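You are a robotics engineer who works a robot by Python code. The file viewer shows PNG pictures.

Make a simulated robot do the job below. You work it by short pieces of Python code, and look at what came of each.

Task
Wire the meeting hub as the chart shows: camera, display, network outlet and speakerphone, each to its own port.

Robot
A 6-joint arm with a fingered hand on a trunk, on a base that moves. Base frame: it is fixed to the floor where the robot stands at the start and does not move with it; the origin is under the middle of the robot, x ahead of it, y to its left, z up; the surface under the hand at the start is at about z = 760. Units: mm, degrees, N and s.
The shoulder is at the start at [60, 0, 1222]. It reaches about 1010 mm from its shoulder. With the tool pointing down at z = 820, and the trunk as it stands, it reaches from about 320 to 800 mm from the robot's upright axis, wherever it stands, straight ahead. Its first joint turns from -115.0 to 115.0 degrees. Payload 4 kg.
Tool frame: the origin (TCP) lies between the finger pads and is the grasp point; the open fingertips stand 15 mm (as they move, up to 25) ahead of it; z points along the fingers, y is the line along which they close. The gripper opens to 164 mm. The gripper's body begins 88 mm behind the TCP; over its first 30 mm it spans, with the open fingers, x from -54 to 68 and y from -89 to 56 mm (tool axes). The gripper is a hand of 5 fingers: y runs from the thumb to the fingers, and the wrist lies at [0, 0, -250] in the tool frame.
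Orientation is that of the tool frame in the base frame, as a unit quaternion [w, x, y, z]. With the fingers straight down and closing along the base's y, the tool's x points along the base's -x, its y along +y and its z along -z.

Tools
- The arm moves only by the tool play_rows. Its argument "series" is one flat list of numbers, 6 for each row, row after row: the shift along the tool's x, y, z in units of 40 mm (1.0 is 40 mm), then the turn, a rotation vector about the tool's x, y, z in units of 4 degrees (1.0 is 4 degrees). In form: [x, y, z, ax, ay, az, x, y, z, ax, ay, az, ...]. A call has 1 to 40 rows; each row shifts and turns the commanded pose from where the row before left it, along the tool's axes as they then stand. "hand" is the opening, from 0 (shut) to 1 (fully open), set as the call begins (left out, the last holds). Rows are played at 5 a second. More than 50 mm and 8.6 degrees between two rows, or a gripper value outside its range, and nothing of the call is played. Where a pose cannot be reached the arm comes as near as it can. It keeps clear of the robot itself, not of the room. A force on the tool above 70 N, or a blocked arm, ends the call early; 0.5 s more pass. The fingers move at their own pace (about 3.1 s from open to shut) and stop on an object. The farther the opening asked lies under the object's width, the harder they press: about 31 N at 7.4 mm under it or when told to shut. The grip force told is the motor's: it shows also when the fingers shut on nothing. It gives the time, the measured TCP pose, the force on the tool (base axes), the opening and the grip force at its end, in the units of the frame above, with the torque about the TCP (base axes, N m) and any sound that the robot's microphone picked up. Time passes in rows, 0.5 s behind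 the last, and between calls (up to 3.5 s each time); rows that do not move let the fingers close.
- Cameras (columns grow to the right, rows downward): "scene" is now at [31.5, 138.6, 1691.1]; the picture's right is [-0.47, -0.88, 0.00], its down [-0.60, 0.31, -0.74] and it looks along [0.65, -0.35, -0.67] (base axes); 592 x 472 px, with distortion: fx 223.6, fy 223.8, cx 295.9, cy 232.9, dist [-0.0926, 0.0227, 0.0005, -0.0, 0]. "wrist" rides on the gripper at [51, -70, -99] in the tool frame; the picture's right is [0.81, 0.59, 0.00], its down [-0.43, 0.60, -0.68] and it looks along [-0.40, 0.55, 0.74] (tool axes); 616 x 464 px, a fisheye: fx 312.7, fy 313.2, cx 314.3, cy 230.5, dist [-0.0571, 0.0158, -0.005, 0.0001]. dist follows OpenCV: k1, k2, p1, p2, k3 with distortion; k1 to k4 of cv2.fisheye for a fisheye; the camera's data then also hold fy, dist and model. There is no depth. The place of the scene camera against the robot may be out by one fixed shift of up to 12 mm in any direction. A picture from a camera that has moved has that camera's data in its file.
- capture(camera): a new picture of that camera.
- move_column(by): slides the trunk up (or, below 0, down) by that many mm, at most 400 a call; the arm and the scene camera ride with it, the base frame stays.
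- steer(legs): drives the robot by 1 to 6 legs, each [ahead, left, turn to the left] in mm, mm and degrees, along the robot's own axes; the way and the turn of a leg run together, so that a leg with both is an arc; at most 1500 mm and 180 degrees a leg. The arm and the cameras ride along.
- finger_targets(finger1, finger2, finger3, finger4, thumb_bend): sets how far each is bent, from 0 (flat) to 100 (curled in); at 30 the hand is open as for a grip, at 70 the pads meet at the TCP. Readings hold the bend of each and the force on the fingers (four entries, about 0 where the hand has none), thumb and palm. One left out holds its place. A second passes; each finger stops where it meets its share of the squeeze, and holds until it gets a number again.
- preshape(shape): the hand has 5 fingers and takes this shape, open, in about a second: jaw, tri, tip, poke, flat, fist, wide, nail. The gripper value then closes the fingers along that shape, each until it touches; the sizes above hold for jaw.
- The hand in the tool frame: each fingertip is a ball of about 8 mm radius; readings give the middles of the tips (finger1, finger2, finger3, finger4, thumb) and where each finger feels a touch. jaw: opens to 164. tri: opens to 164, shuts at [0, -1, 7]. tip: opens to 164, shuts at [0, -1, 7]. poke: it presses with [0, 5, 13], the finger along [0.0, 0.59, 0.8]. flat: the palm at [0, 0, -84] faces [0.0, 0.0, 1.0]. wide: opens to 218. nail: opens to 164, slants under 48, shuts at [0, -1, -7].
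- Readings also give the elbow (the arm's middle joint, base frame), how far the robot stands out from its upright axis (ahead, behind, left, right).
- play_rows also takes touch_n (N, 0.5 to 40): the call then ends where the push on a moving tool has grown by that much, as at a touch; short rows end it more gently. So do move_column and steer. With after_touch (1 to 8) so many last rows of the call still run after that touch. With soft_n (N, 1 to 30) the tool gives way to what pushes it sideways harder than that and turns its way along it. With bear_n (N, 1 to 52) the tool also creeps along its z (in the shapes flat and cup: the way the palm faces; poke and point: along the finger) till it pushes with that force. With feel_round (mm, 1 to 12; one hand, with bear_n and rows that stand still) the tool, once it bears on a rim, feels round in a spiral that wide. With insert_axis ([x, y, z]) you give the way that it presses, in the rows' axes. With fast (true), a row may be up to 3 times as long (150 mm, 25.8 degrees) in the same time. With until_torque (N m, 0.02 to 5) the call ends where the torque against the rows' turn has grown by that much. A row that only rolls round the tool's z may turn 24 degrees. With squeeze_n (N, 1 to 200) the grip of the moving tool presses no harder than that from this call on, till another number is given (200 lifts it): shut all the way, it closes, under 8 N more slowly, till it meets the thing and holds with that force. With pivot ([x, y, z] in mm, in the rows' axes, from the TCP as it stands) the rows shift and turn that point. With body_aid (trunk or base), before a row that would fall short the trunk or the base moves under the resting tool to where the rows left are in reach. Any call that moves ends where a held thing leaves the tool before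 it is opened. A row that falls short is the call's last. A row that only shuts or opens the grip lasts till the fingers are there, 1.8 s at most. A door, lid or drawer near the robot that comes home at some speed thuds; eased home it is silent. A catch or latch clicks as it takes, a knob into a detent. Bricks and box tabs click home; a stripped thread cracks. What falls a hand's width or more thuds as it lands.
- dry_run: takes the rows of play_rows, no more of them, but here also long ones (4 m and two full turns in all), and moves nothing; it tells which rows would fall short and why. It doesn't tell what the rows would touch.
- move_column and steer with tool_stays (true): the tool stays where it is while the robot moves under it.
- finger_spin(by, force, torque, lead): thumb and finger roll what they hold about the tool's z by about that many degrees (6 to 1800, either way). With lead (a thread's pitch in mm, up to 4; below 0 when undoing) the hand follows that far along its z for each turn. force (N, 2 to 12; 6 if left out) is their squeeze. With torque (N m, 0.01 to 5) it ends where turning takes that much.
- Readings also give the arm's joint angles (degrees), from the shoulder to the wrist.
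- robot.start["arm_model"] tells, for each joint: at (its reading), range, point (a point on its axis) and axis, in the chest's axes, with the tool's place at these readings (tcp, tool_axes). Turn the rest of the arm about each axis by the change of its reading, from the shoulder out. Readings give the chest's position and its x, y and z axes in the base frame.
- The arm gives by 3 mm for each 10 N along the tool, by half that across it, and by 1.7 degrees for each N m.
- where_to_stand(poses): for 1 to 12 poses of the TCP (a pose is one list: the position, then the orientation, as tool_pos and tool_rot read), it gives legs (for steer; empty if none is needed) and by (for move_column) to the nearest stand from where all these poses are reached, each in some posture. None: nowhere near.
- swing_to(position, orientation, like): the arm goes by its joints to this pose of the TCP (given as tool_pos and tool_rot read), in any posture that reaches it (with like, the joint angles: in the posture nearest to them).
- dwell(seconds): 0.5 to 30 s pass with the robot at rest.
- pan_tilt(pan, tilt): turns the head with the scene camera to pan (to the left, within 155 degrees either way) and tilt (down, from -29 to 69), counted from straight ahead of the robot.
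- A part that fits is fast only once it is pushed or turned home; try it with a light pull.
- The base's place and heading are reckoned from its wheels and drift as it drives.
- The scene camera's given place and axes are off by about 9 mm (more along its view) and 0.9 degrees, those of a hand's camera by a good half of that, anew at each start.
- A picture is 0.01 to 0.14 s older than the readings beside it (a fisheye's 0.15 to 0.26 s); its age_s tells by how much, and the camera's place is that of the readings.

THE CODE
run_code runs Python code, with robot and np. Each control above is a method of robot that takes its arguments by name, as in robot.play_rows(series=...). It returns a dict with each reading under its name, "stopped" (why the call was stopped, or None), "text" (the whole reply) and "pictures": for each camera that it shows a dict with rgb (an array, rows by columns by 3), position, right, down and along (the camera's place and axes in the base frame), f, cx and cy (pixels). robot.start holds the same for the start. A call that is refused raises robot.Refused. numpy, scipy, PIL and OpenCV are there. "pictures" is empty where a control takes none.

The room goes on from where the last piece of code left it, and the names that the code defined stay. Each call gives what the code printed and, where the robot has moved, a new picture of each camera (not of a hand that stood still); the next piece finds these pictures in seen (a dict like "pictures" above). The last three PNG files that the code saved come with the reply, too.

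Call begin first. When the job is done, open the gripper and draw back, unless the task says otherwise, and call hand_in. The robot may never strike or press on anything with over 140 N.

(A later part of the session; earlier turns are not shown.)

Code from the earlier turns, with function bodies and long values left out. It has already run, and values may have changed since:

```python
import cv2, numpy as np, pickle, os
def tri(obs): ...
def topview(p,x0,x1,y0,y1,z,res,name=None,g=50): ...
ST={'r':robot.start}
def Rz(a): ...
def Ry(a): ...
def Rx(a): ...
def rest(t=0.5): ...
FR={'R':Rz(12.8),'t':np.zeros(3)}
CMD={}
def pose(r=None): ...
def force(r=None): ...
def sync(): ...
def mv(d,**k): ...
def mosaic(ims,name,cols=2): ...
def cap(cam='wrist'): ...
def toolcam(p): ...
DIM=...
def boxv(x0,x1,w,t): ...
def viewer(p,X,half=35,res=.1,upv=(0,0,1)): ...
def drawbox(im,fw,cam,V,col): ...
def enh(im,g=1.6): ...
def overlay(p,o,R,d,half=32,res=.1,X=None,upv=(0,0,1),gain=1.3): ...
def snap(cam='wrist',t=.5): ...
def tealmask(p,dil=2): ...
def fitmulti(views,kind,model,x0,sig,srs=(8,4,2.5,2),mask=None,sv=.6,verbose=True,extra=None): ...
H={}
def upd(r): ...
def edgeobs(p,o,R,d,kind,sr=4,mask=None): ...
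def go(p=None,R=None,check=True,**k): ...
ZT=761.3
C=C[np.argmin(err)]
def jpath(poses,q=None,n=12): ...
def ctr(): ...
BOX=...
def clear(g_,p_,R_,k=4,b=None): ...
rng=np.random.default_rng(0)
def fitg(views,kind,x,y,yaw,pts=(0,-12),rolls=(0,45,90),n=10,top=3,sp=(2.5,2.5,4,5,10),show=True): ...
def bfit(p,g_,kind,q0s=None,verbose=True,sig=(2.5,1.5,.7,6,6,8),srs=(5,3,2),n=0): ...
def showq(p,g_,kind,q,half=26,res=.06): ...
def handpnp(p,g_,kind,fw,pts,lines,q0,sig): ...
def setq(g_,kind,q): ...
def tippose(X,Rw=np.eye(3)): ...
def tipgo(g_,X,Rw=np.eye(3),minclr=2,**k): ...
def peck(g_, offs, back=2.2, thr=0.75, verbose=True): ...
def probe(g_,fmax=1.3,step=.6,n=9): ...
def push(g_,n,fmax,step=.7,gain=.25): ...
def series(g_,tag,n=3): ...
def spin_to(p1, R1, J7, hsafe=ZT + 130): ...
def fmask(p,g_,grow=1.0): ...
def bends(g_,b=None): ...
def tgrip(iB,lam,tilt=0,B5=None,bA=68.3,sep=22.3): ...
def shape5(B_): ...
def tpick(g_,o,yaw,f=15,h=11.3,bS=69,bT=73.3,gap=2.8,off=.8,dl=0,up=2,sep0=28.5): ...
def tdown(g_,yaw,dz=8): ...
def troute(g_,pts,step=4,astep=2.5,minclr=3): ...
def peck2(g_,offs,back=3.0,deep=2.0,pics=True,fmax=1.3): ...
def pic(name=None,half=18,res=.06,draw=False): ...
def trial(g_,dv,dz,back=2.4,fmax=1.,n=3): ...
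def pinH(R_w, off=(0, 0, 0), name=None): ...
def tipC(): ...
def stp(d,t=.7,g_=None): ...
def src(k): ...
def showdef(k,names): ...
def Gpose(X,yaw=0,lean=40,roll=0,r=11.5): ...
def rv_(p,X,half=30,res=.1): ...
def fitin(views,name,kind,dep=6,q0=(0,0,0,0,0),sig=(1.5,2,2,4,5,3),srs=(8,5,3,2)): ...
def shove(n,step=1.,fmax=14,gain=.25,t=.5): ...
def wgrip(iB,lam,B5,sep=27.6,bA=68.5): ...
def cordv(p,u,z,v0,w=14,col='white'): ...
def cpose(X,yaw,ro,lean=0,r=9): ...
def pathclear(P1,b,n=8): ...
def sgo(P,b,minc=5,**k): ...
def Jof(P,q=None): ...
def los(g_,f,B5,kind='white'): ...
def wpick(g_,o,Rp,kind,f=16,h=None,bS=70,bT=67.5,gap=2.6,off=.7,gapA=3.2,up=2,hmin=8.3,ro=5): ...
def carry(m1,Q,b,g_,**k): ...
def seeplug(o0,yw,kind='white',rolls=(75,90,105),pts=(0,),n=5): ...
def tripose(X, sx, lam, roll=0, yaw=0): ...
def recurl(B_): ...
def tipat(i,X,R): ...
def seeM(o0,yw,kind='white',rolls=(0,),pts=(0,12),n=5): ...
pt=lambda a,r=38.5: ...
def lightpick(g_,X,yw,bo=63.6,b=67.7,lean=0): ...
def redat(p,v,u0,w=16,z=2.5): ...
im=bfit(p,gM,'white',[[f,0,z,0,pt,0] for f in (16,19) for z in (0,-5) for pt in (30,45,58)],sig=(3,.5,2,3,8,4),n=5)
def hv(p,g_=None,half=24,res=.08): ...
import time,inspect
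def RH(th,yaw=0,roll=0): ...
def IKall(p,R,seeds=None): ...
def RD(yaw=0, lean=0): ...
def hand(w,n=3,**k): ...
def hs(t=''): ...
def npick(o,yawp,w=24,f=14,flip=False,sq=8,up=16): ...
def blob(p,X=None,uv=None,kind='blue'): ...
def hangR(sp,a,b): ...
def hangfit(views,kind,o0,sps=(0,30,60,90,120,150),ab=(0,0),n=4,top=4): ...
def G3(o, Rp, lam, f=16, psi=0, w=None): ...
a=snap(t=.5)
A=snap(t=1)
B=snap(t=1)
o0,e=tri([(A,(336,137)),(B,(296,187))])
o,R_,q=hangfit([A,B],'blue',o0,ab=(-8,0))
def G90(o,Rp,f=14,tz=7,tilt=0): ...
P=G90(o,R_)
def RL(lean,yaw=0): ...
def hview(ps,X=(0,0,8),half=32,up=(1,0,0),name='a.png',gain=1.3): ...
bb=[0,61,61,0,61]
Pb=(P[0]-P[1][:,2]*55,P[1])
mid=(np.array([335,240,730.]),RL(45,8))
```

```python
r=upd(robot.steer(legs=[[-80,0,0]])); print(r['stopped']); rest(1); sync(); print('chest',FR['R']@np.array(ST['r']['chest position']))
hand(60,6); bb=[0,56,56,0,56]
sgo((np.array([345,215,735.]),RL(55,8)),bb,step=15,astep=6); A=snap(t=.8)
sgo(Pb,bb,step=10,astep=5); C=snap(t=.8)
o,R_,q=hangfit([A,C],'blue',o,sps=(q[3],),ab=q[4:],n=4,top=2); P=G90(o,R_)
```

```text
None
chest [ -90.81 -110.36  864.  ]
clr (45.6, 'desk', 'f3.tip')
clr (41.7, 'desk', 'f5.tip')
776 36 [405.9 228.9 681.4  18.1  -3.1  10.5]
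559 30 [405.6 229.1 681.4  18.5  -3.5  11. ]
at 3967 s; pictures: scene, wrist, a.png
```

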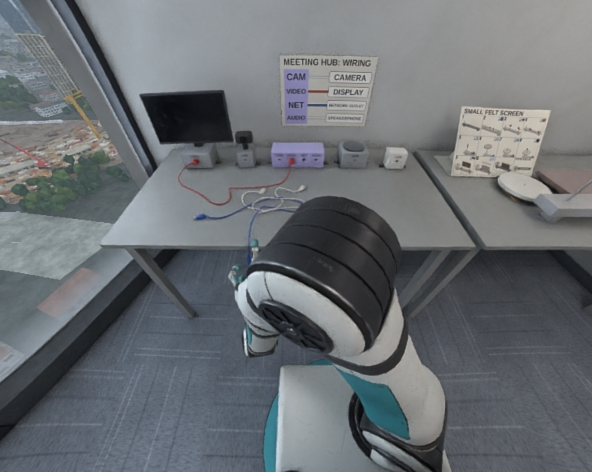

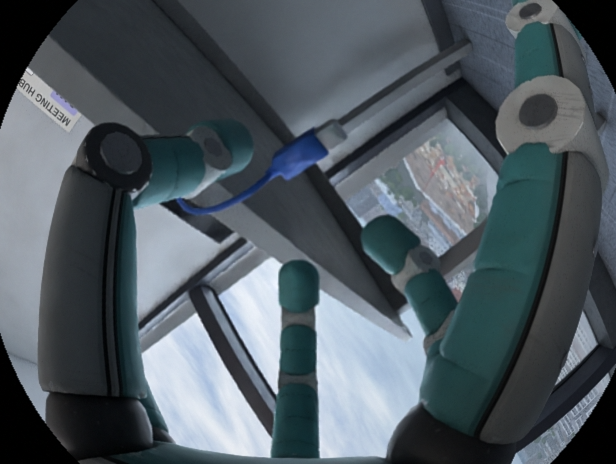

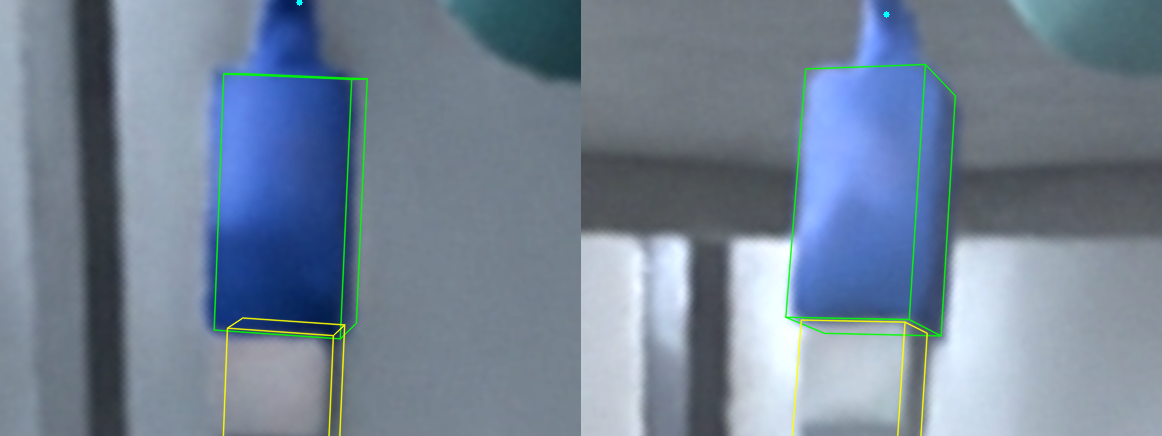

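```python
R_=hangR(17,-5,14); o=np.array([405.5,229,681.5]); P=G90(o,R_); hand(34,5)
sgo(P,[0,61,61,0,61],step=4); rest(.6); hs('at'); a=cap(); print((P[1].T@(pose()[0]-P[0])).round(1))
hand(0,10,squeeze_n=8); rest(.8); hs('shut'); b=cap(); print(ST['r'].get('touch'))
hview([a,b])
```

```text
clr (13.3, 'desk', 'f3.2')
at w 33.1 gF 0.3 ff [0.0, 0.0, 0.0, 0.0, 0.1, 0.0] F [ 0.2 -0.   0.1] p [402.1 229.6 696.4] tips [[15.2, 20.7, 7.4], [-14.8, 19.9, 6.1], [0.2, -24.0, 6.5]] None
[ 0.4 -0.2  0.2]
shut w 12.3 gF 7.4 ff [0.0, 5.3, 3.7, 0.0, 8.3, 0.1] F [0.1 0.  0.1] p [402.1 229.6 696.5] tips [[6.4, 11.9, 7.3], [-7.0, 11.0, 5.9], [0.4, -13.6, 6.0]] None
[None, [7.0, 4.4, 7.2], [-7.4, 5.7, 6.2], None, [0.0, -8.7, 6.1]]
at 3976 s; pictures: scene, wrist, a.png
```

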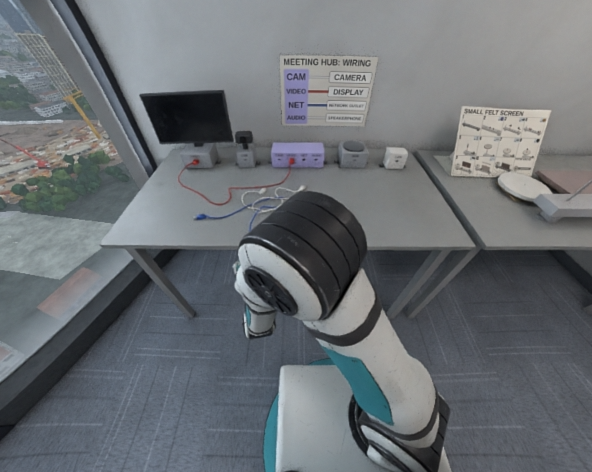

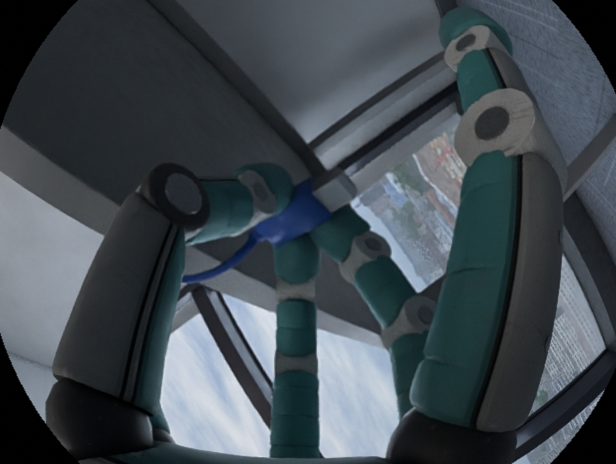

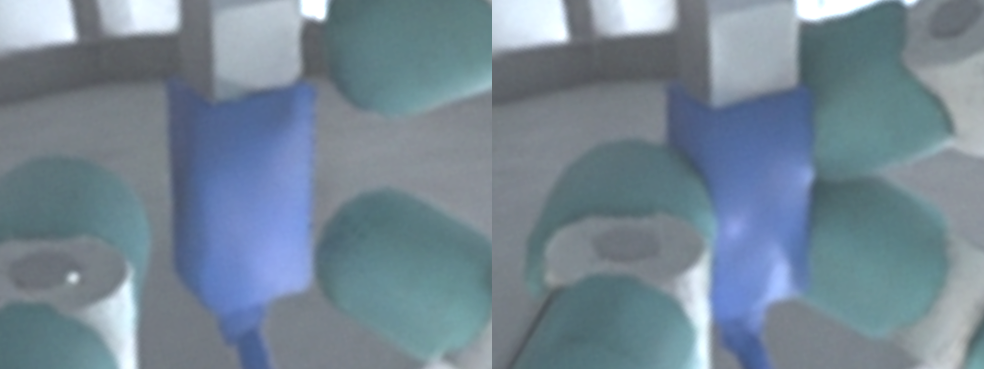

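```python
def infit(ps,kind,o0,R0,sg=(2,1,2,8,8,8),n=4,show=True):
    d=DIM[kind]; vs=[toolcam(p) for p in ps]; mk=[tealmask(v,2) for v in vs]
    m=lambda q:[(o0+np.array(q[:3]),R0@Rz(q[3])@Ry(q[4])@Rx(q[5]),d)]
    def run(q0,srs):
        q,_=fitmulti(vs,kind,m,q0,list(sg),srs=srs,sv=.6,verbose=False)
        ob=[w for v,k in zip(vs,mk) for w in edgeobs(v,*m(q)[0],kind,1.2,k)]; return (sum(min(w[5],30) for w in ob),len(ob),q)
    res=[run(np.zeros(6),(10,5,2))]+[run(rng.normal(size=6)*np.array(sg)*.5,(8,4,2)) for i in range(n)]
    res.sort(key=lambda a:-a[0])
    for s,k,q in res[:3]: print(round(s),k,q.round(1))
    o,R_,_=m(res[0][2])[0]; H.update(kind=kind,o=o,R=R_)
    if show: mosaic([overlay(v,o,R_,d,30,.1,upv=tuple(R_[:,0])) for v in vs[:1]],'b.png',1)
    return o,R_
def held3(): return ST['r']['finger forces'][4]>1.5
bb=[0,67,67,0,67]
mv([-22,0,5],step=4,show=False); sgo((np.array([375,230,810.]),RL(70,5)),bb,step=8); hs()
sgo((np.array([440,230,870.]),RL(10,0)),bb,step=10,astep=5); sgo((np.array([540,230,820.]),RL(0,0)),bb,step=10); a=snap(); hs()
print(infit([a],'blue',np.array([14,-1.5,6.5]),np.eye(3)))
sgo((np.array([428,232,800.]),RL(10,0)),bb,step=8); b=snap(); hs()
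mosaic([a['rgb'],b['rgb']],'a.png',2)
```

```text
clr (16.6, 'desk', 'f5.tip')
 w 11.4 gF 7.5 ff [0.0, 5.4, 3.4, 0.0, 8.8, 0.1] F [ 0.3 -0.2 -0.5] p [375. 230. 809.] tips [[7.9, 10.4, 7.2], [-8.3, 10.4, 6.3], [0.7, -14.8, 7.0]] None
clr (45.4, 'desk', 'f2.tip')
clr (43.7, 'desk', 'f2.tip')
 w 12.0 gF 7.7 ff [0.0, 6.0, 3.3, 0.0, 8.9, 0.0] F [-0.3 -0.  -0.2] p [539.9 229.8 819.6] tips [[7.9, 10.4, 7.2], [-7.5, 10.9, 6.1], [0.0, -13.9, 6.4]] None
62 4 [-1.4  0.2  0.9  0.3  2.  -4.3]
62 4 [-0.7 -0.1 -0.   2.3 -1.3 -0.6]
61 4 [-1.3  0.3  0.5  1.9  3.5  1.5]
(array([12.63, -1.29,  7.38]), array([[ 1.  , -0.01,  0.03],
       [ 0.  ,  1.  ,  0.08],
       [-0.03, -0.08,  1.  ]]))
clr (22.3, 'desk', 'f2.tip')
 w 11.7 gF 7.6 ff [0.0, 5.9, 3.1, 0.0, 8.9, 0.1] F [ 0.1  0.1 -0.2] p [428.  231.7 800.6] tips [[7.2, 10.4, 7.3], [-7.4, 11.3, 7.1], [0.0, -13.9, 6.4]] None
at 3992 s; pictures: scene, wrist, b.png, a.png
```

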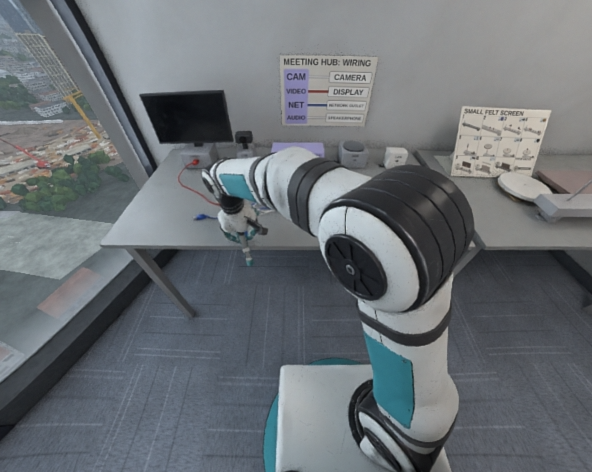

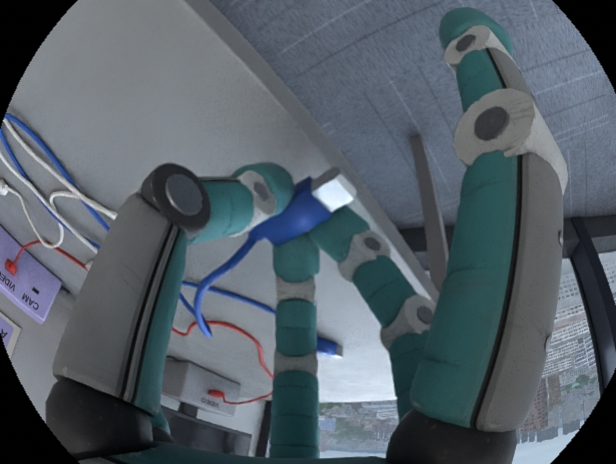

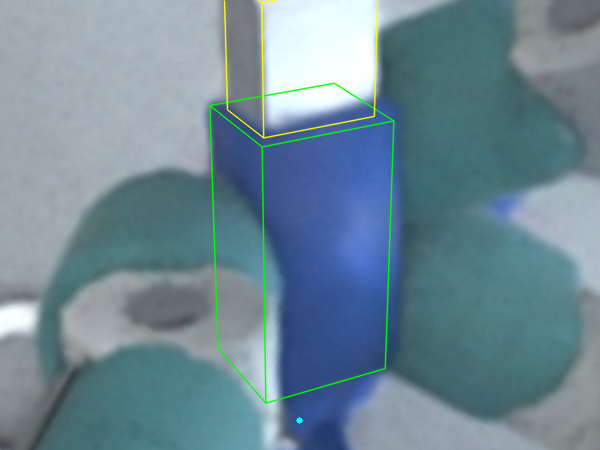

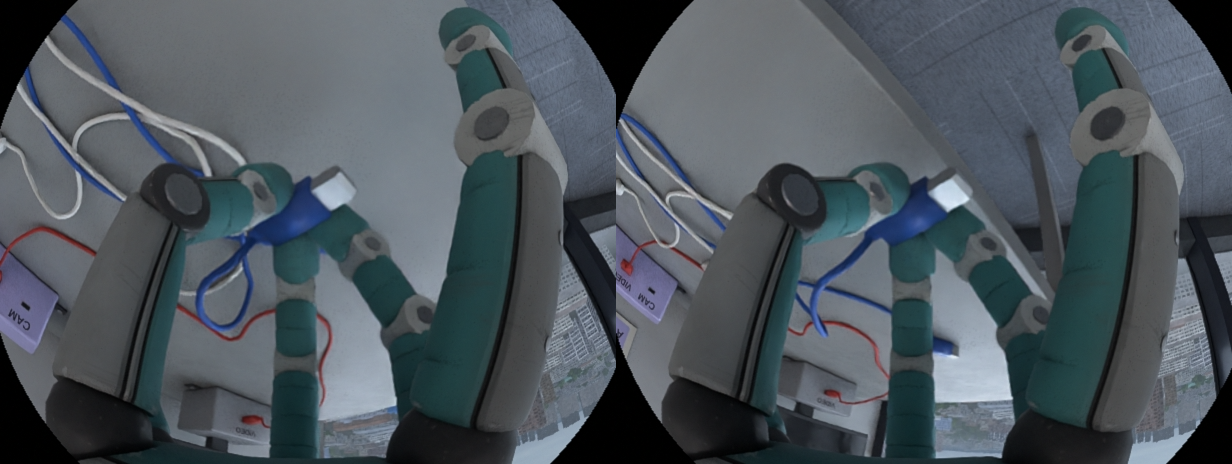

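```python
def Pat(X,R,pt): return np.array(X,float)-R@np.array(pt,float),R
NP=[26.5,-1,7]
for ln,z in ((35,785),(60,775),(86,770)):
    sgo(Pat([429,232,z],RL(ln),NP),bb,step=6,astep=4,minc=3)
rest(.5); hs(); print(ST['r']['joint angles'])
mv([0,0,-13],step=1,touch_n=1.5,show=False); rest(.6); hs('down'); p_,Rr=pose(); print(p_+Rr@NP); a=cap(); hview([a],X=(15,0,8),half=40)
```

```text
clr (23.2, 'desk', 'f2.tip')
clr (20.1, 'desk', 'f2.2')
clr (8.8, 'desk', 'f2.1')
 w 11.6 gF 7.8 ff [0.0, 5.7, 3.3, 0.1, 8.7, 0.0] F [-0.4  0.3 -0.2] p [424.1 233.6 796.5] tips [[7.2, 10.4, 7.3], [-7.4, 11.3, 7.1], [0.0, -13.9, 6.4]] None
[-59.7, 25.9, 0.0, 128.3, -116.3, 73.4, 66.7]
t 4000.8 pos [423.7 231.7 788. ] dcmd [0. 0. 0.] [0. 0. 0.] F [ 0.6 -0.8  1. ] w 12.3 J [ -60   27    0  128 -117   74   68] STOP: stopped in row 11: the force on the tool changed by as much as was asked; the commanded pose now lies on the row's line, as far along as the tool got []
down w 12.3 gF 8.0 ff [0.0, 5.8, 3.6, 0.0, 9.2, 0.0] F [ 0.6 -0.1  0.7] p [423.7 231.7 788. ] tips [[7.8, 10.1, 6.7], [-7.4, 11.3, 7.1], [0.0, -13.9, 6.4]] None
[428.73 230.53 761.07]
at 4001 s; pictures: scene, wrist, a.png
```

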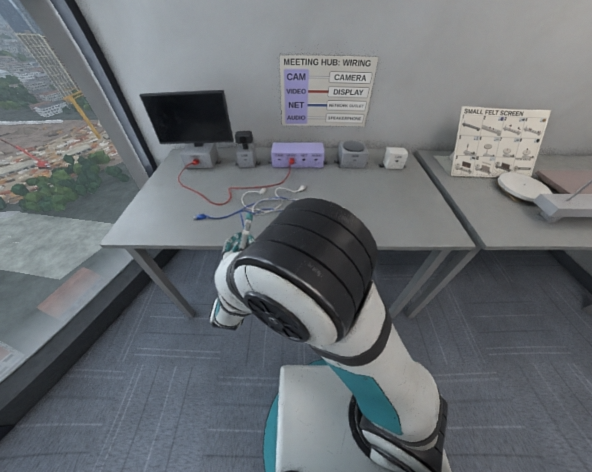

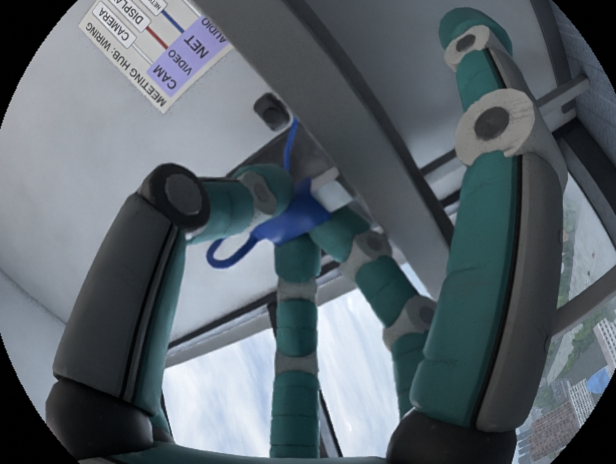

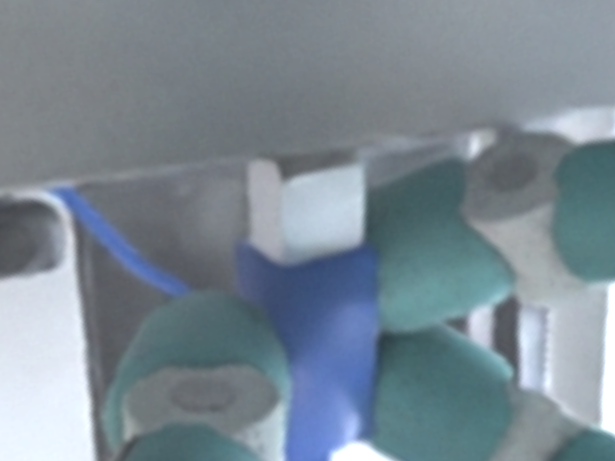

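```python
hand(19,6); rest(1); hs(); a=cap(); hand(34,6); rest(1); b=cap(); hview([a,b],X=(10,0,8),half=40)
```

```text
w 17.9 gF 0.0 ff [0.0, 0.1, 0.0, 0.0, 0.0, 0.0] F [-0.1  0.2 -0. ] p [424.  233.2 789.5] tips [[9.8, 14.1, 6.6], [-9.5, 14.4, 6.9], [0.0, -17.3, 7.0]] None
at 4008 s; pictures: scene, wrist, a.png
```

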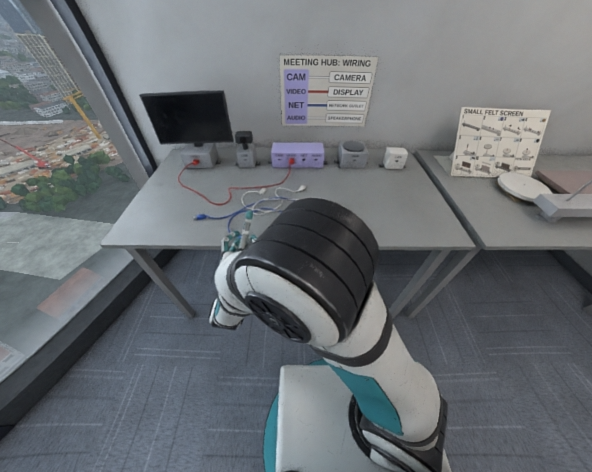

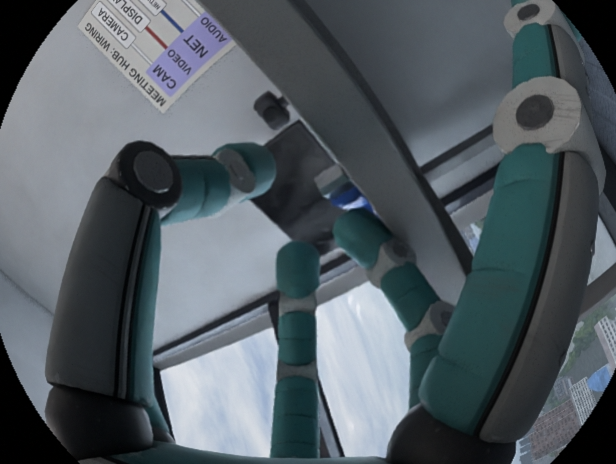

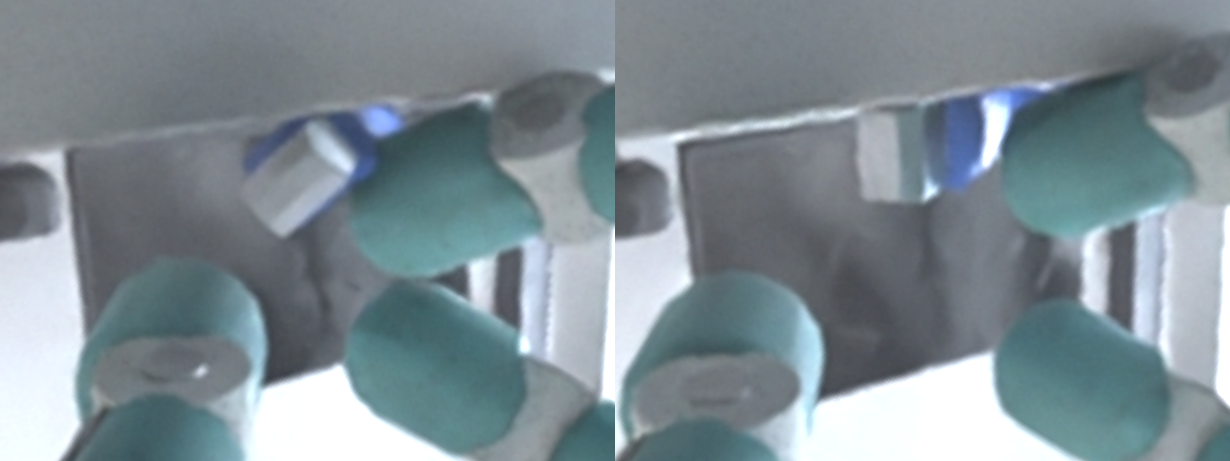

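```python
hand(60,5); bo=[0,56,56,0,56]
mv([-25,0,25],step=8,show=False); sgo((np.array([420,240,840.]),RL(40)),bo,step=15,astep=6); sgo((np.array([445,240,830.]),RL(0,15)),bo,step=15,astep=6); A=snap(t=.8)
sgo((np.array([445,240,800.]),RL(0,25)),bo,step=10); B=snap(t=.8)
mosaic([topview(p,390,520,170,310,ZT+7,.25,g=20) for p in (A,B)],'b.png',2)
```

```text
clr (24.6, 'desk', 'f2.2')
clr (50.8, 'desk', 'f2.tip')
clr (23.7, 'desk', 'f2.tip')
at 4018 s; pictures: scene, wrist, b.png
```

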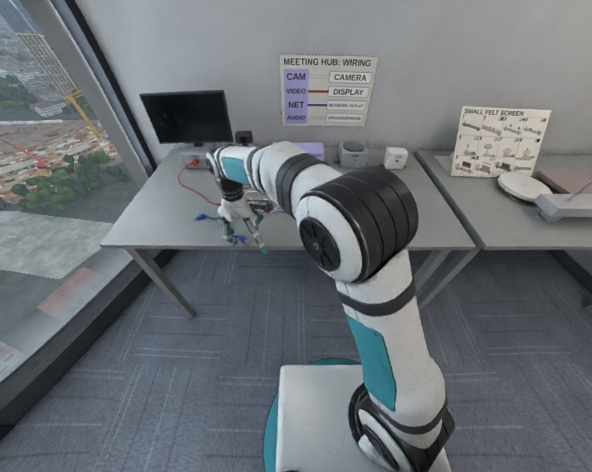

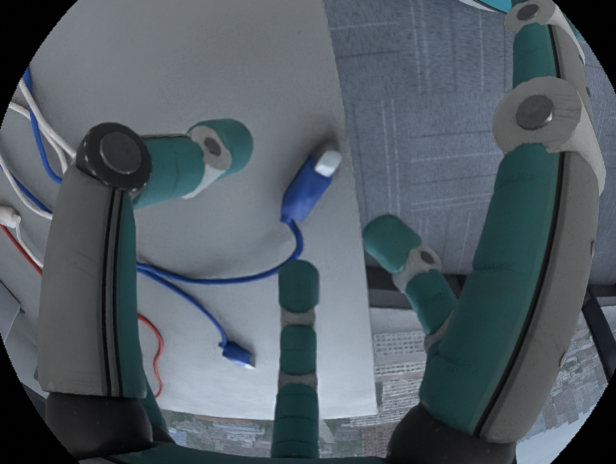

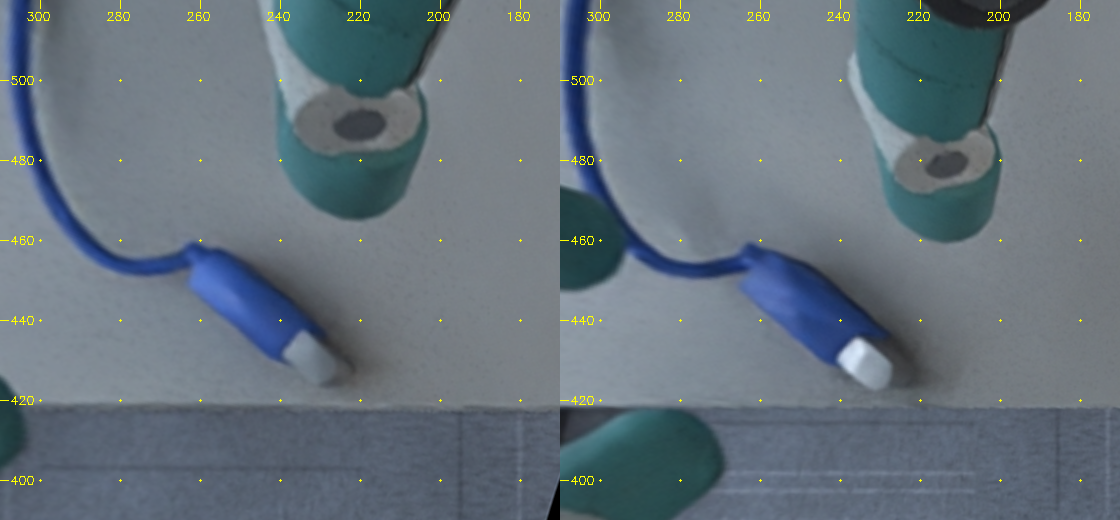

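```python
BOX['desk']=([415,-530,733],[1005,750,761.3])
o,R_=fitg([A,B],'blue',434,235,228,pts=(0,),rolls=(90,),n=4,show=False); yw=np.degrees(np.arctan2(R_[1,0],R_[0,0]))%360
npick(o,yw,w=24,f=16,sq=6,up=20); print(ST['r'].get('touch'))
```

```text
625 32 [431.2 233.5 230.5   9.6 105.6  -0. ]
625 32 [431.5 233.7 230.4   8.9 102.3   0. ]
598 31 [432.6 234.  230.4   9.3  93.    0. ]
mid [-0.6 -2.2  7.3] 7.8
err [ 0.9 -0.9 -0.6]
t 4029.0 pos [440.6 246.7 776.7] dcmd [0. 0. 0.] [0. 0. 0.] F [-0.2 -0.1  0.3] w 24.4 J [ -38   29    0   85    0   66 -103] STOP: stopped in row 10: the force on the tool changed by as much as was asked; the commanded pose now lies on the row's line, as far along as the tool got []
down w 25.4 gF 0.0 ff [0.0, 0.0, 0.2, 0.0, 0.2, 0.0] F [-0.  -0.1  0.4] p [440.5 246.8 776.6] tips [[12.3, 15.7, 6.0], [-12.1, 16.5, 5.5], [-0.4, -19.8, 6.3]] None
shut w 11.0 gF 6.0 ff [0.0, 3.5, 5.0, 0.0, 8.6, 0.0] F [0.7 0.5 3.1] p [440.3 246.6 776.6] tips [[7.6, 11.4, 5.5], [-8.3, 11.7, 5.4], [0.5, -12.8, 5.9]] None
up w 10.9 gF 6.2 ff [0.0, 3.2, 3.5, 0.0, 6.5, 0.0] F [ 0.1  0.1 -0.4] p [438.3 246.9 795.5] tips [[7.6, 11.4, 5.5], [-8.1, 10.4, 6.0], [0.0, -13.0, 6.6]] None
[None, [8.3, 5.0, 5.7], [-7.3, 5.0, 6.2], None, [0.4, -7.0, 6.6]]
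at 4034 s; pictures: scene, wrist, a.png
```

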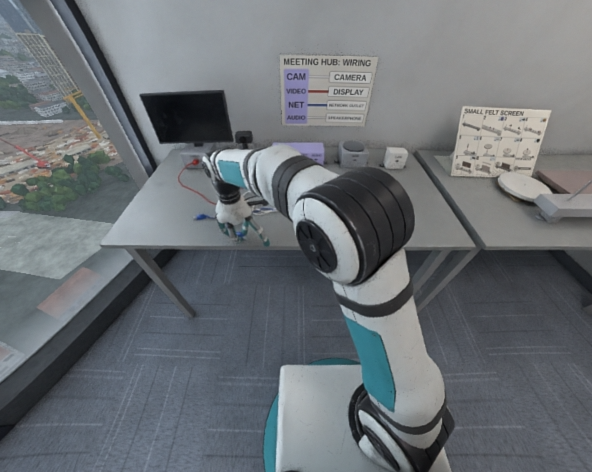

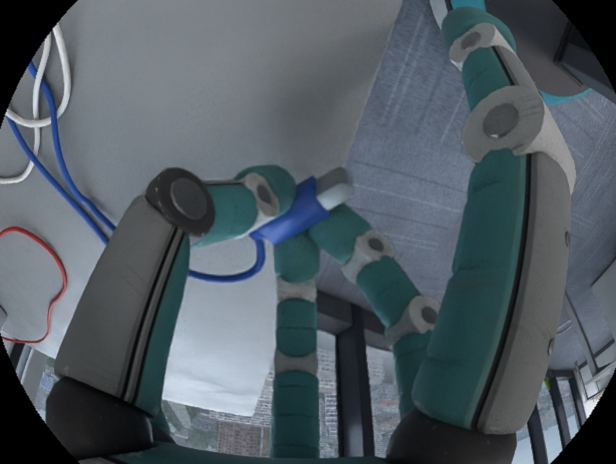

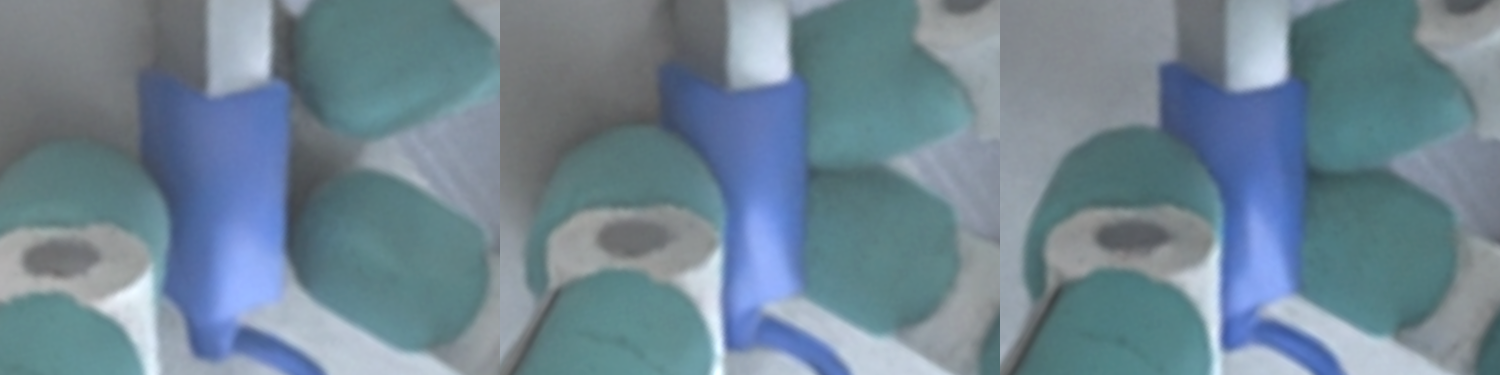

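```python
def squeeze(n,rows=3): return upd(robot.play_rows(series=[0.]*6*rows,hand=0.,squeeze_n=n))
def upright(N0,Ln=28.7,tz=8,yaw=0):
    NP=[Ln,-1,tz]
    sgo(Pat([N0[0],N0[1],800],RL(10,yaw),NP),bb,step=8,astep=5,minc=3)
    for ln,z in ((35,785),(60,775),(86,768)): sgo(Pat([N0[0],N0[1],z],RL(ln,yaw),NP),bb,step=6,astep=4,minc=3)
    mv([0,0,-12],step=1,touch_n=1.5,show=False); rest(.6); hs('down'); p_,Rr=pose(); print('nose',(p_+Rr@NP).round(1))
upright([430,240])
squeeze(3); rest(.5); hs('sq3'); GC=np.array([0,-1,6.3]); G0=CMD['p']+CMD['R']@GC; pics=[cap()]
def pstep(ln,be,dL,tilt=0,L=28.7,yaw=0):
    G=G0+Rz(yaw)@np.array([-(L-dL)*np.sin(np.radians(be))-L*np.sin(np.radians(4)),0,(L-dL)*np.cos(np.radians(be))-L]); 
    R=Rz(yaw)@Rx(tilt)@RL(ln); go(*Pat(G,R,GC),step=1.5,astep=2,show=False); rest(.5); hs(f'{ln}'); pics.append(cap())
pstep(78,0,1.2); pstep(70,5,2); hview(pics,X=(10,0,10),half=40)
```

```text
clr (22.1, 'desk', 'f2.tip')
clr (28.1, 'desk', 'f2.tip')
clr (22.5, 'desk', 'f2.2')
clr (9.3, 'desk', 'f2.2')
t 4045.0 pos [423.4 240.3 787.6] dcmd [0. 0. 0.] [0. 0. 0.] F [-0.3 -0.3  0.9] w 10.8 J [ -60   28    0  127 -116   74   68] STOP: stopped in row 11: the force on the tool changed by as much as was asked; the commanded pose now lies on the row's line, as far along as the tool got []
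down w 10.8 gF 5.6 ff [0.0, 3.0, 3.7, 0.0, 6.9, 0.1] F [-0.1  0.3  0.7] p [422.4 240.8 787.9] tips [[7.6, 11.4, 5.5], [-8.5, 11.3, 7.1], [0.3, -12.0, 6.0]] None
nose [428.3 239.7 758.7]
sq3 w 10.5 gF 3.3 ff [0.0, 1.7, 2.3, 0.1, 4.1, 0.0] F [ 0.3 -0.3  0.9] p [422.4 240.8 787.9] tips [[7.7, 11.7, 6.3], [-8.5, 11.3, 7.1], [-0.5, -13.2, 7.0]] None
78 w 10.6 gF 2.5 ff [0.0, 1.5, 2.5, 0.0, 3.8, 0.1] F [ 0.3 -0.2  1.8] p [420.5 241.7 788. ] tips [[8.2, 12.0, 7.4], [-8.5, 11.3, 7.1], [-0.5, -13.2, 7.0]] None
70 w 10.7 gF 3.6 ff [0.0, 1.5, 2.7, 0.1, 4.3, 0.0] F [ 0.1 -0.   3.5] p [418.4 242.4 788.2] tips [[8.2, 12.0, 7.4], [-7.9, 10.6, 5.5], [-0.5, -13.2, 7.0]] None
at 4051 s; pictures: scene, wrist, a.png
```

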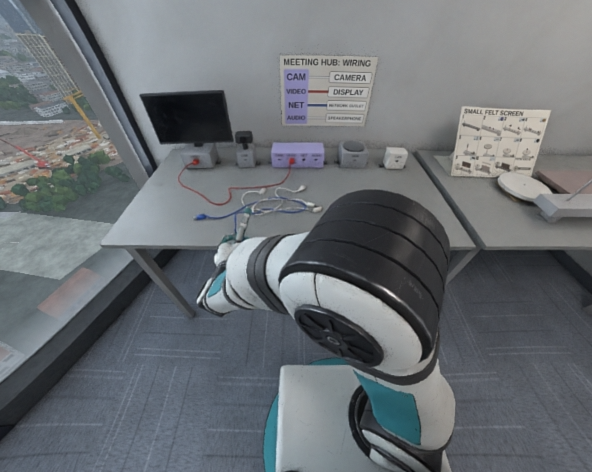

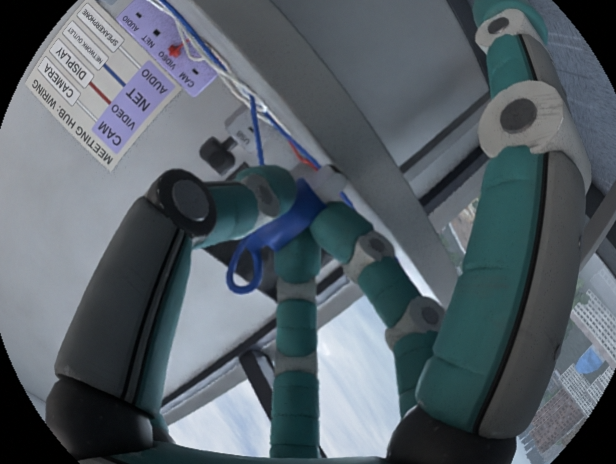

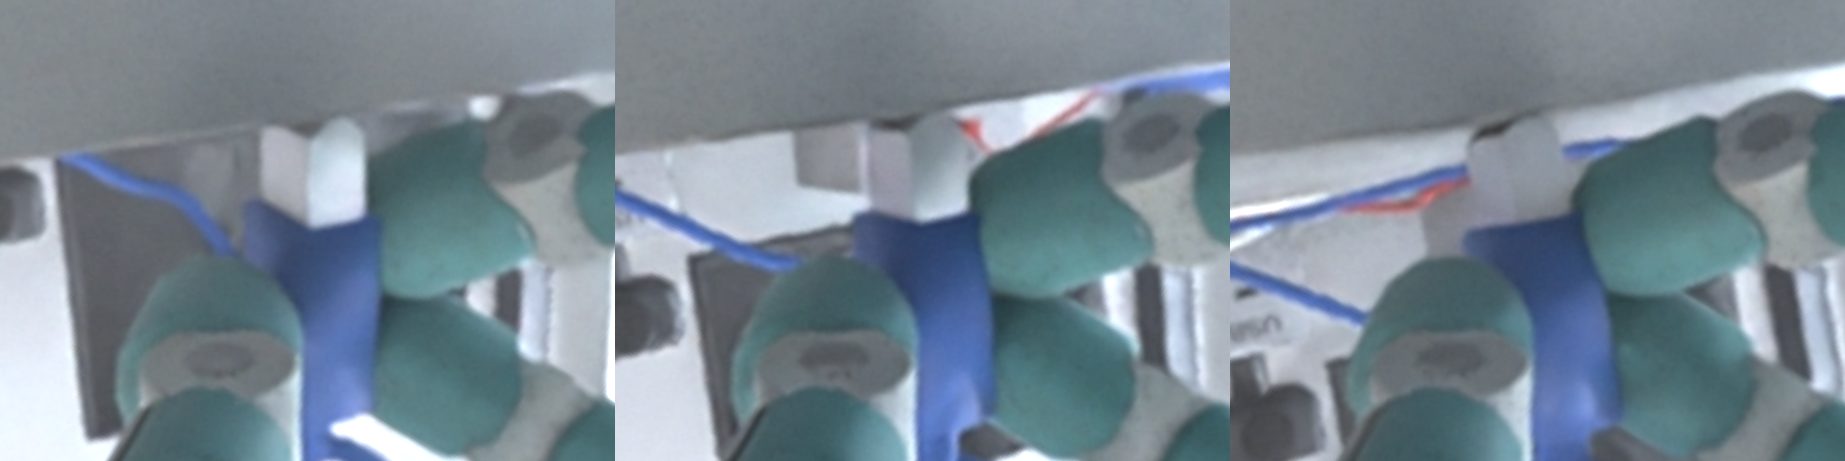

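```python
pics=[]; dL=1.8
for ln,be,tl in ((60,9,0),(50,11,2),(40,12,4),(30,12,7),(20,12,10),(12,12,13)):
    pstep(ln,be,dL,tl,L=27.5); Fz=force()[2]; dL+=np.clip((2.-Fz)*.4,-.6,.9)+.3
    if not held3(): print('lost'); break
hview(pics,X=(5,0,14),half=36)
```

```text
60 w 10.2 gF 3.0 ff [0.0, 2.1, 2.1, 0.0, 4.1, 0.0] F [ 0.6 -0.1  1.9] p [418.4 241.8 788.9] tips [[8.2, 12.0, 7.4], [-7.9, 10.6, 5.5], [-0.5, -13.2, 7.0]] None
50 w 10.7 gF 2.9 ff [0.1, 2.1, 1.7, 0.0, 4.5, 0.0] F [-0.1 -0.4  2.2] p [416.3 241.8 789. ] tips [[9.3, 10.7, 7.1], [-8.2, 12.2, 6.5], [-0.5, -13.2, 7.0]] None
40 w 10.7 gF 2.7 ff [0.0, 1.8, 2.0, 0.1, 4.0, 0.0] F [ 0.7 -0.6  1.8] p [417.6 241.7 789.3] tips [[7.5, 11.2, 7.3], [-8.2, 12.2, 6.5], [-0.5, -13.2, 7.0]] None
30 w 10.7 gF 2.7 ff [0.0, 1.4, 2.1, 0.1, 3.7, 0.1] F [-0.3 -0.2  2.1] p [418.7 241.  789.3] tips [[8.1, 11.4, 5.9], [-7.7, 12.2, 7.4], [-0.2, -11.9, 6.1]] None
20 w 10.8 gF 2.8 ff [0.0, 0.7, 2.8, 0.2, 2.7, 0.1] F [ 0.4 -0.1  1.8] p [419.  240.  789.7] tips [[7.6, 11.1, 6.0], [-7.7, 12.2, 7.4], [-0.2, -11.9, 6.1]] None
12 w 11.0 gF 3.2 ff [0.0, 0.6, 2.9, 0.0, 2.7, 0.0] F [-0.  -0.5  1.2] p [421.1 238.9 791.5] tips [[7.6, 11.1, 6.0], [-7.6, 11.0, 7.1], [-0.2, -11.9, 6.1]] None
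at 4063 s; pictures: scene, wrist, a.png
```

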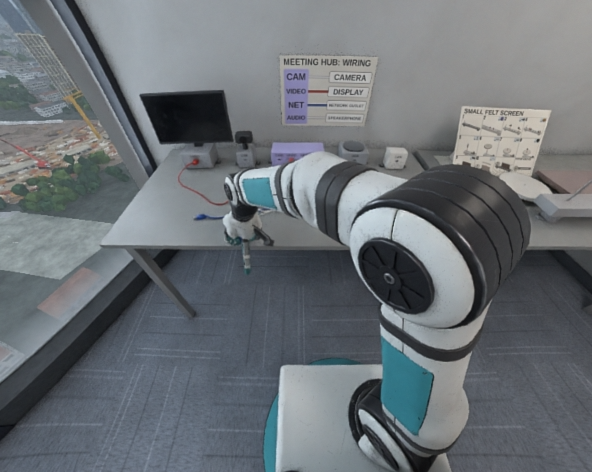

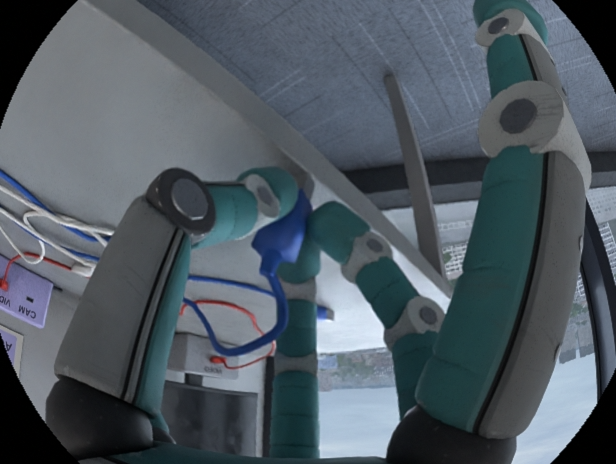

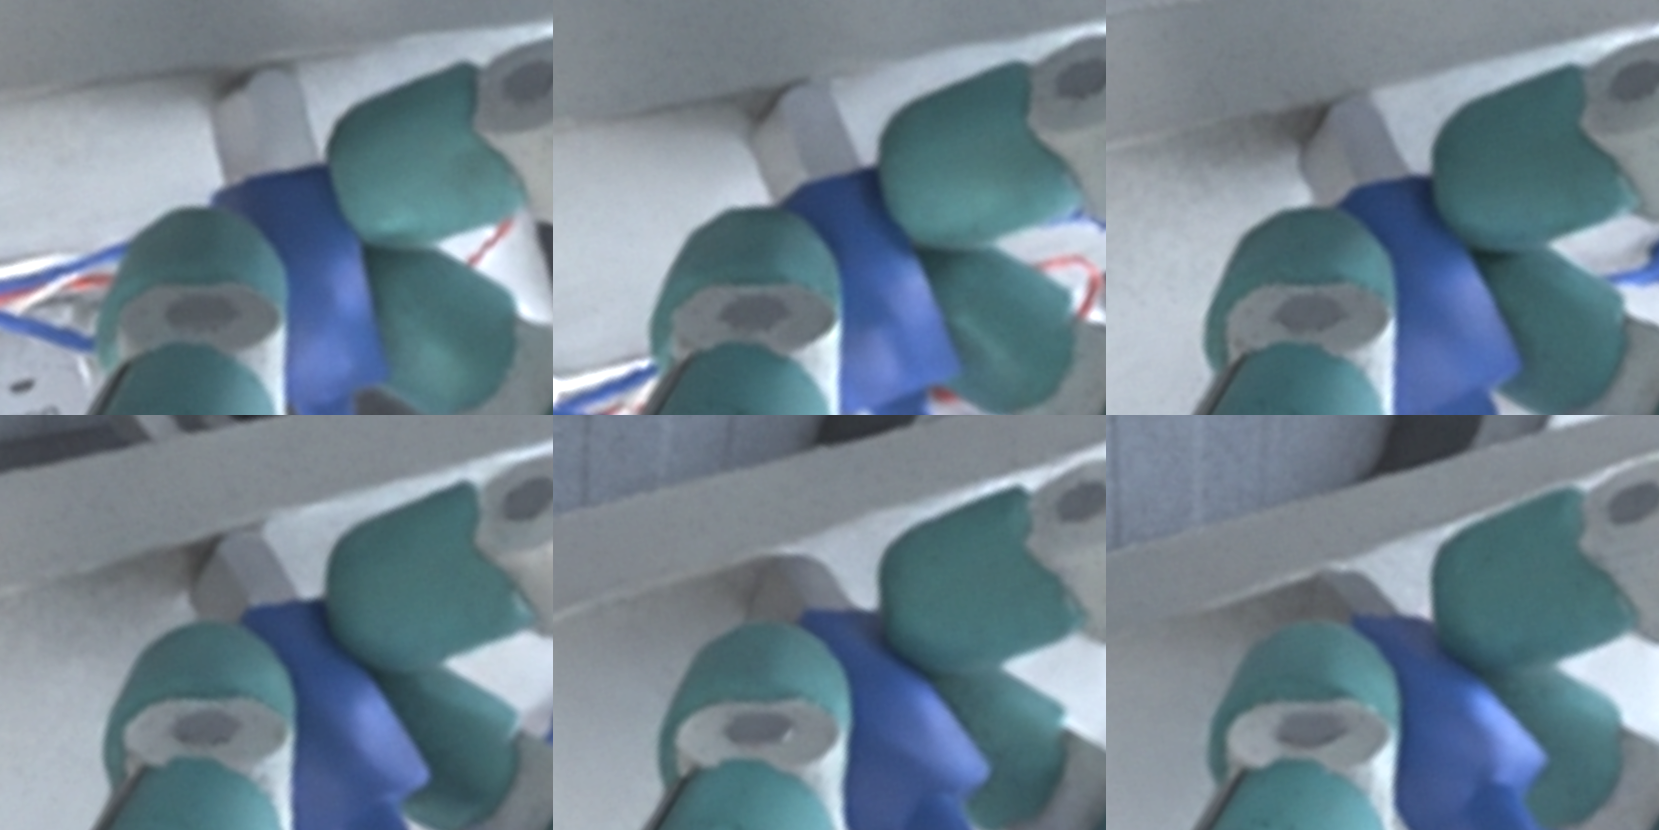

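```python
pics=[]
for n in (6,12,20):
    squeeze(n,5); rest(.8); hs(str(n)); print(ST['r'].get('touch')); pics.append(cap())
    if n==6: mv([0,0,3],step=1,show=False)
hview(pics,X=(0,0,7),half=32,up=(0,0,1),gain=1.5)
```

```text
6 w 10.7 gF 5.8 ff [0.1, 1.5, 5.2, 0.0, 6.0, 0.1] F [-0.3 -0.7  2.3] p [420.6 240.  790.7] tips [[6.8, 10.7, 6.3], [-7.8, 12.5, 5.2], [-0.2, -11.9, 6.1]] None
[None, [1.2, 8.4, 7.9], [-6.4, 5.1, 5.3], None, [-1.2, -5.9, 6.4]]
12 w 10.1 gF 8.1 ff [0.1, 1.8, 6.9, 0.0, 7.1, 0.1] F [-0.2  0.1  0. ] p [421.2 239.5 791.7] tips [[7.5, 9.1, 6.2], [-7.6, 10.1, 5.7], [-0.2, -11.9, 6.1]] None
[None, [0.8, 8.6, 6.3], [-6.1, 5.8, 6.0], None, [-1.9, -6.9, 7.4]]
20 w 10.2 gF 13.7 ff [0.0, 3.7, 11.3, 0.0, 12.3, 0.0] F [-0.1 -0.2 -0.2] p [421.2 239.5 791.7] tips [[5.9, 9.4, 5.4], [-7.6, 10.1, 5.7], [0.2, -11.2, 5.7]] None
[None, [0.9, 7.7, 7.5], [-5.6, 5.6, 6.1], None, [-1.5, -5.6, 5.6]]
at 4070 s; pictures: scene, wrist, a.png
```

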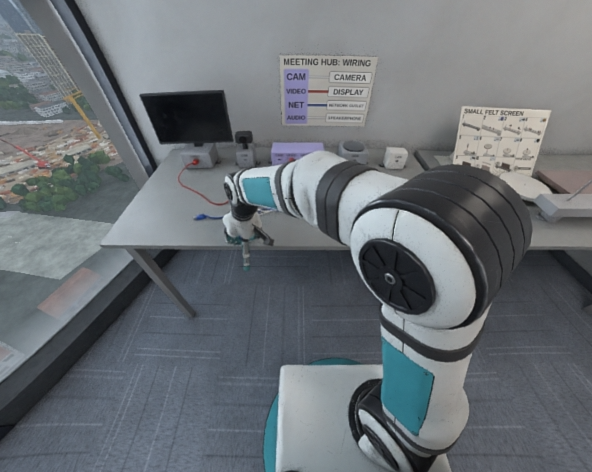

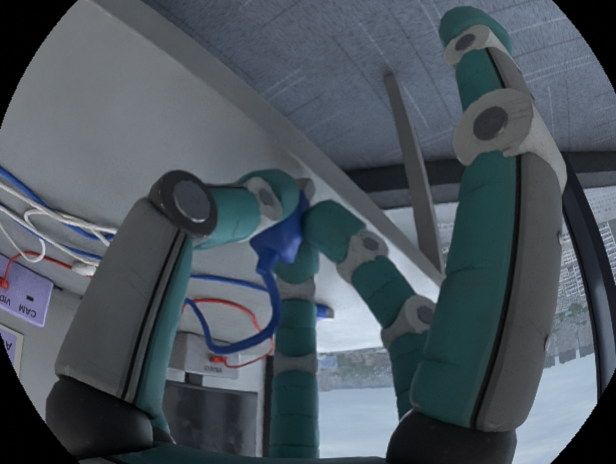

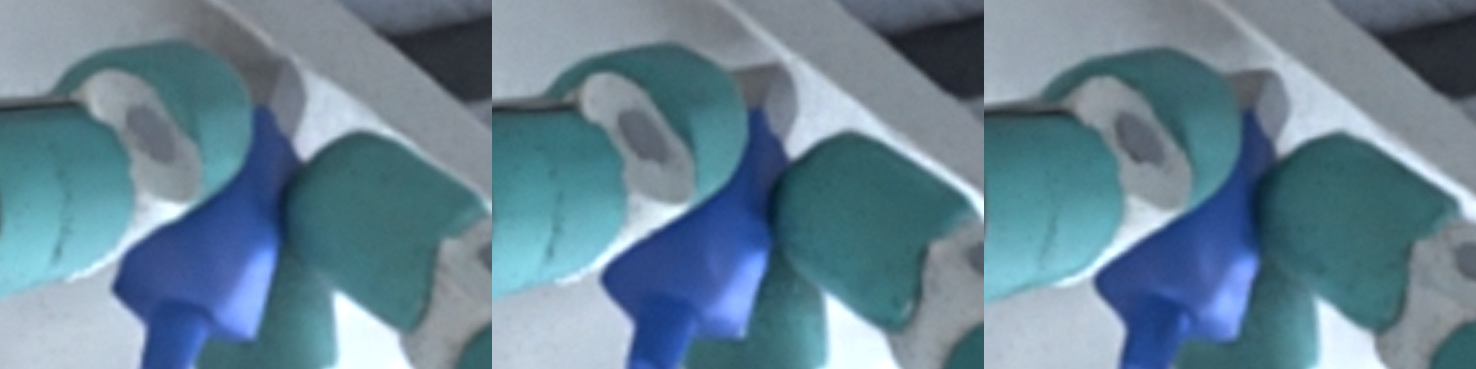

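```python
mv([8,0,40],step=5,show=False); a=snap(t=1); hs(); print(ST['r'].get('touch'))
def Rin(lam,psi,rho):
    # plug axes in the tool frame: nose along +z, tipped by lam toward the thumb, psi toward +x; plug +z toward the thumb; rho: roll about tool z
    return Rz(rho)@Rx(lam)@Ry(psi)@np.c_[[0,0,1],[-1,0,0],[0,-1,0]].astype(float)
print(np.linalg.det(Rin(0,0,0)))
def zoomH(p,o=None,R_=None,kind='blue',half=24,res=.055,gain=1.5,X=(-2,-1,8)):
    tc=toolcam(p); im,fw,bw=viewer(tc,np.array(X,float),half,res,upv=(0,0,1)); im=enh(im,gain).copy(); d=DIM[kind]
    if o is not None:
        drawbox(im,fw,tc['position'],o+boxv(0,d['tl'],d['tw'],d['tt'])@R_.T,(255,255,0)); drawbox(im,fw,tc['position'],o+boxv(-d['L'],0,d['W'],d['T'])@R_.T,(0,255,0))
    return im,fw,bw
R0=Rin(13,0,16); o0=np.array([-4,-1,6])+R0[:,0]*11
im,fw,bw=zoomH(a); mosaic([im,zoomH(a,o0,R0)[0]],'a.png',2); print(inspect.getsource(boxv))
```

```text
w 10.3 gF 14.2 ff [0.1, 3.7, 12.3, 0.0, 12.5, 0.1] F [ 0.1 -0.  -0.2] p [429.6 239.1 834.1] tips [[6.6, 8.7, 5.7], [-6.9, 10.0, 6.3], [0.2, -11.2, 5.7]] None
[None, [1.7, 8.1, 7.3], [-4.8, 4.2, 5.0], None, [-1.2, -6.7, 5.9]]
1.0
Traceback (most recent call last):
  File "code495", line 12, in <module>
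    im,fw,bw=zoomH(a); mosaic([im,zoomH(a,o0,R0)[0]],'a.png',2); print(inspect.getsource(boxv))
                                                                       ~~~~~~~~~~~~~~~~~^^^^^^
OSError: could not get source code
at 4074 s; pictures: scene, wrist, a.png
```

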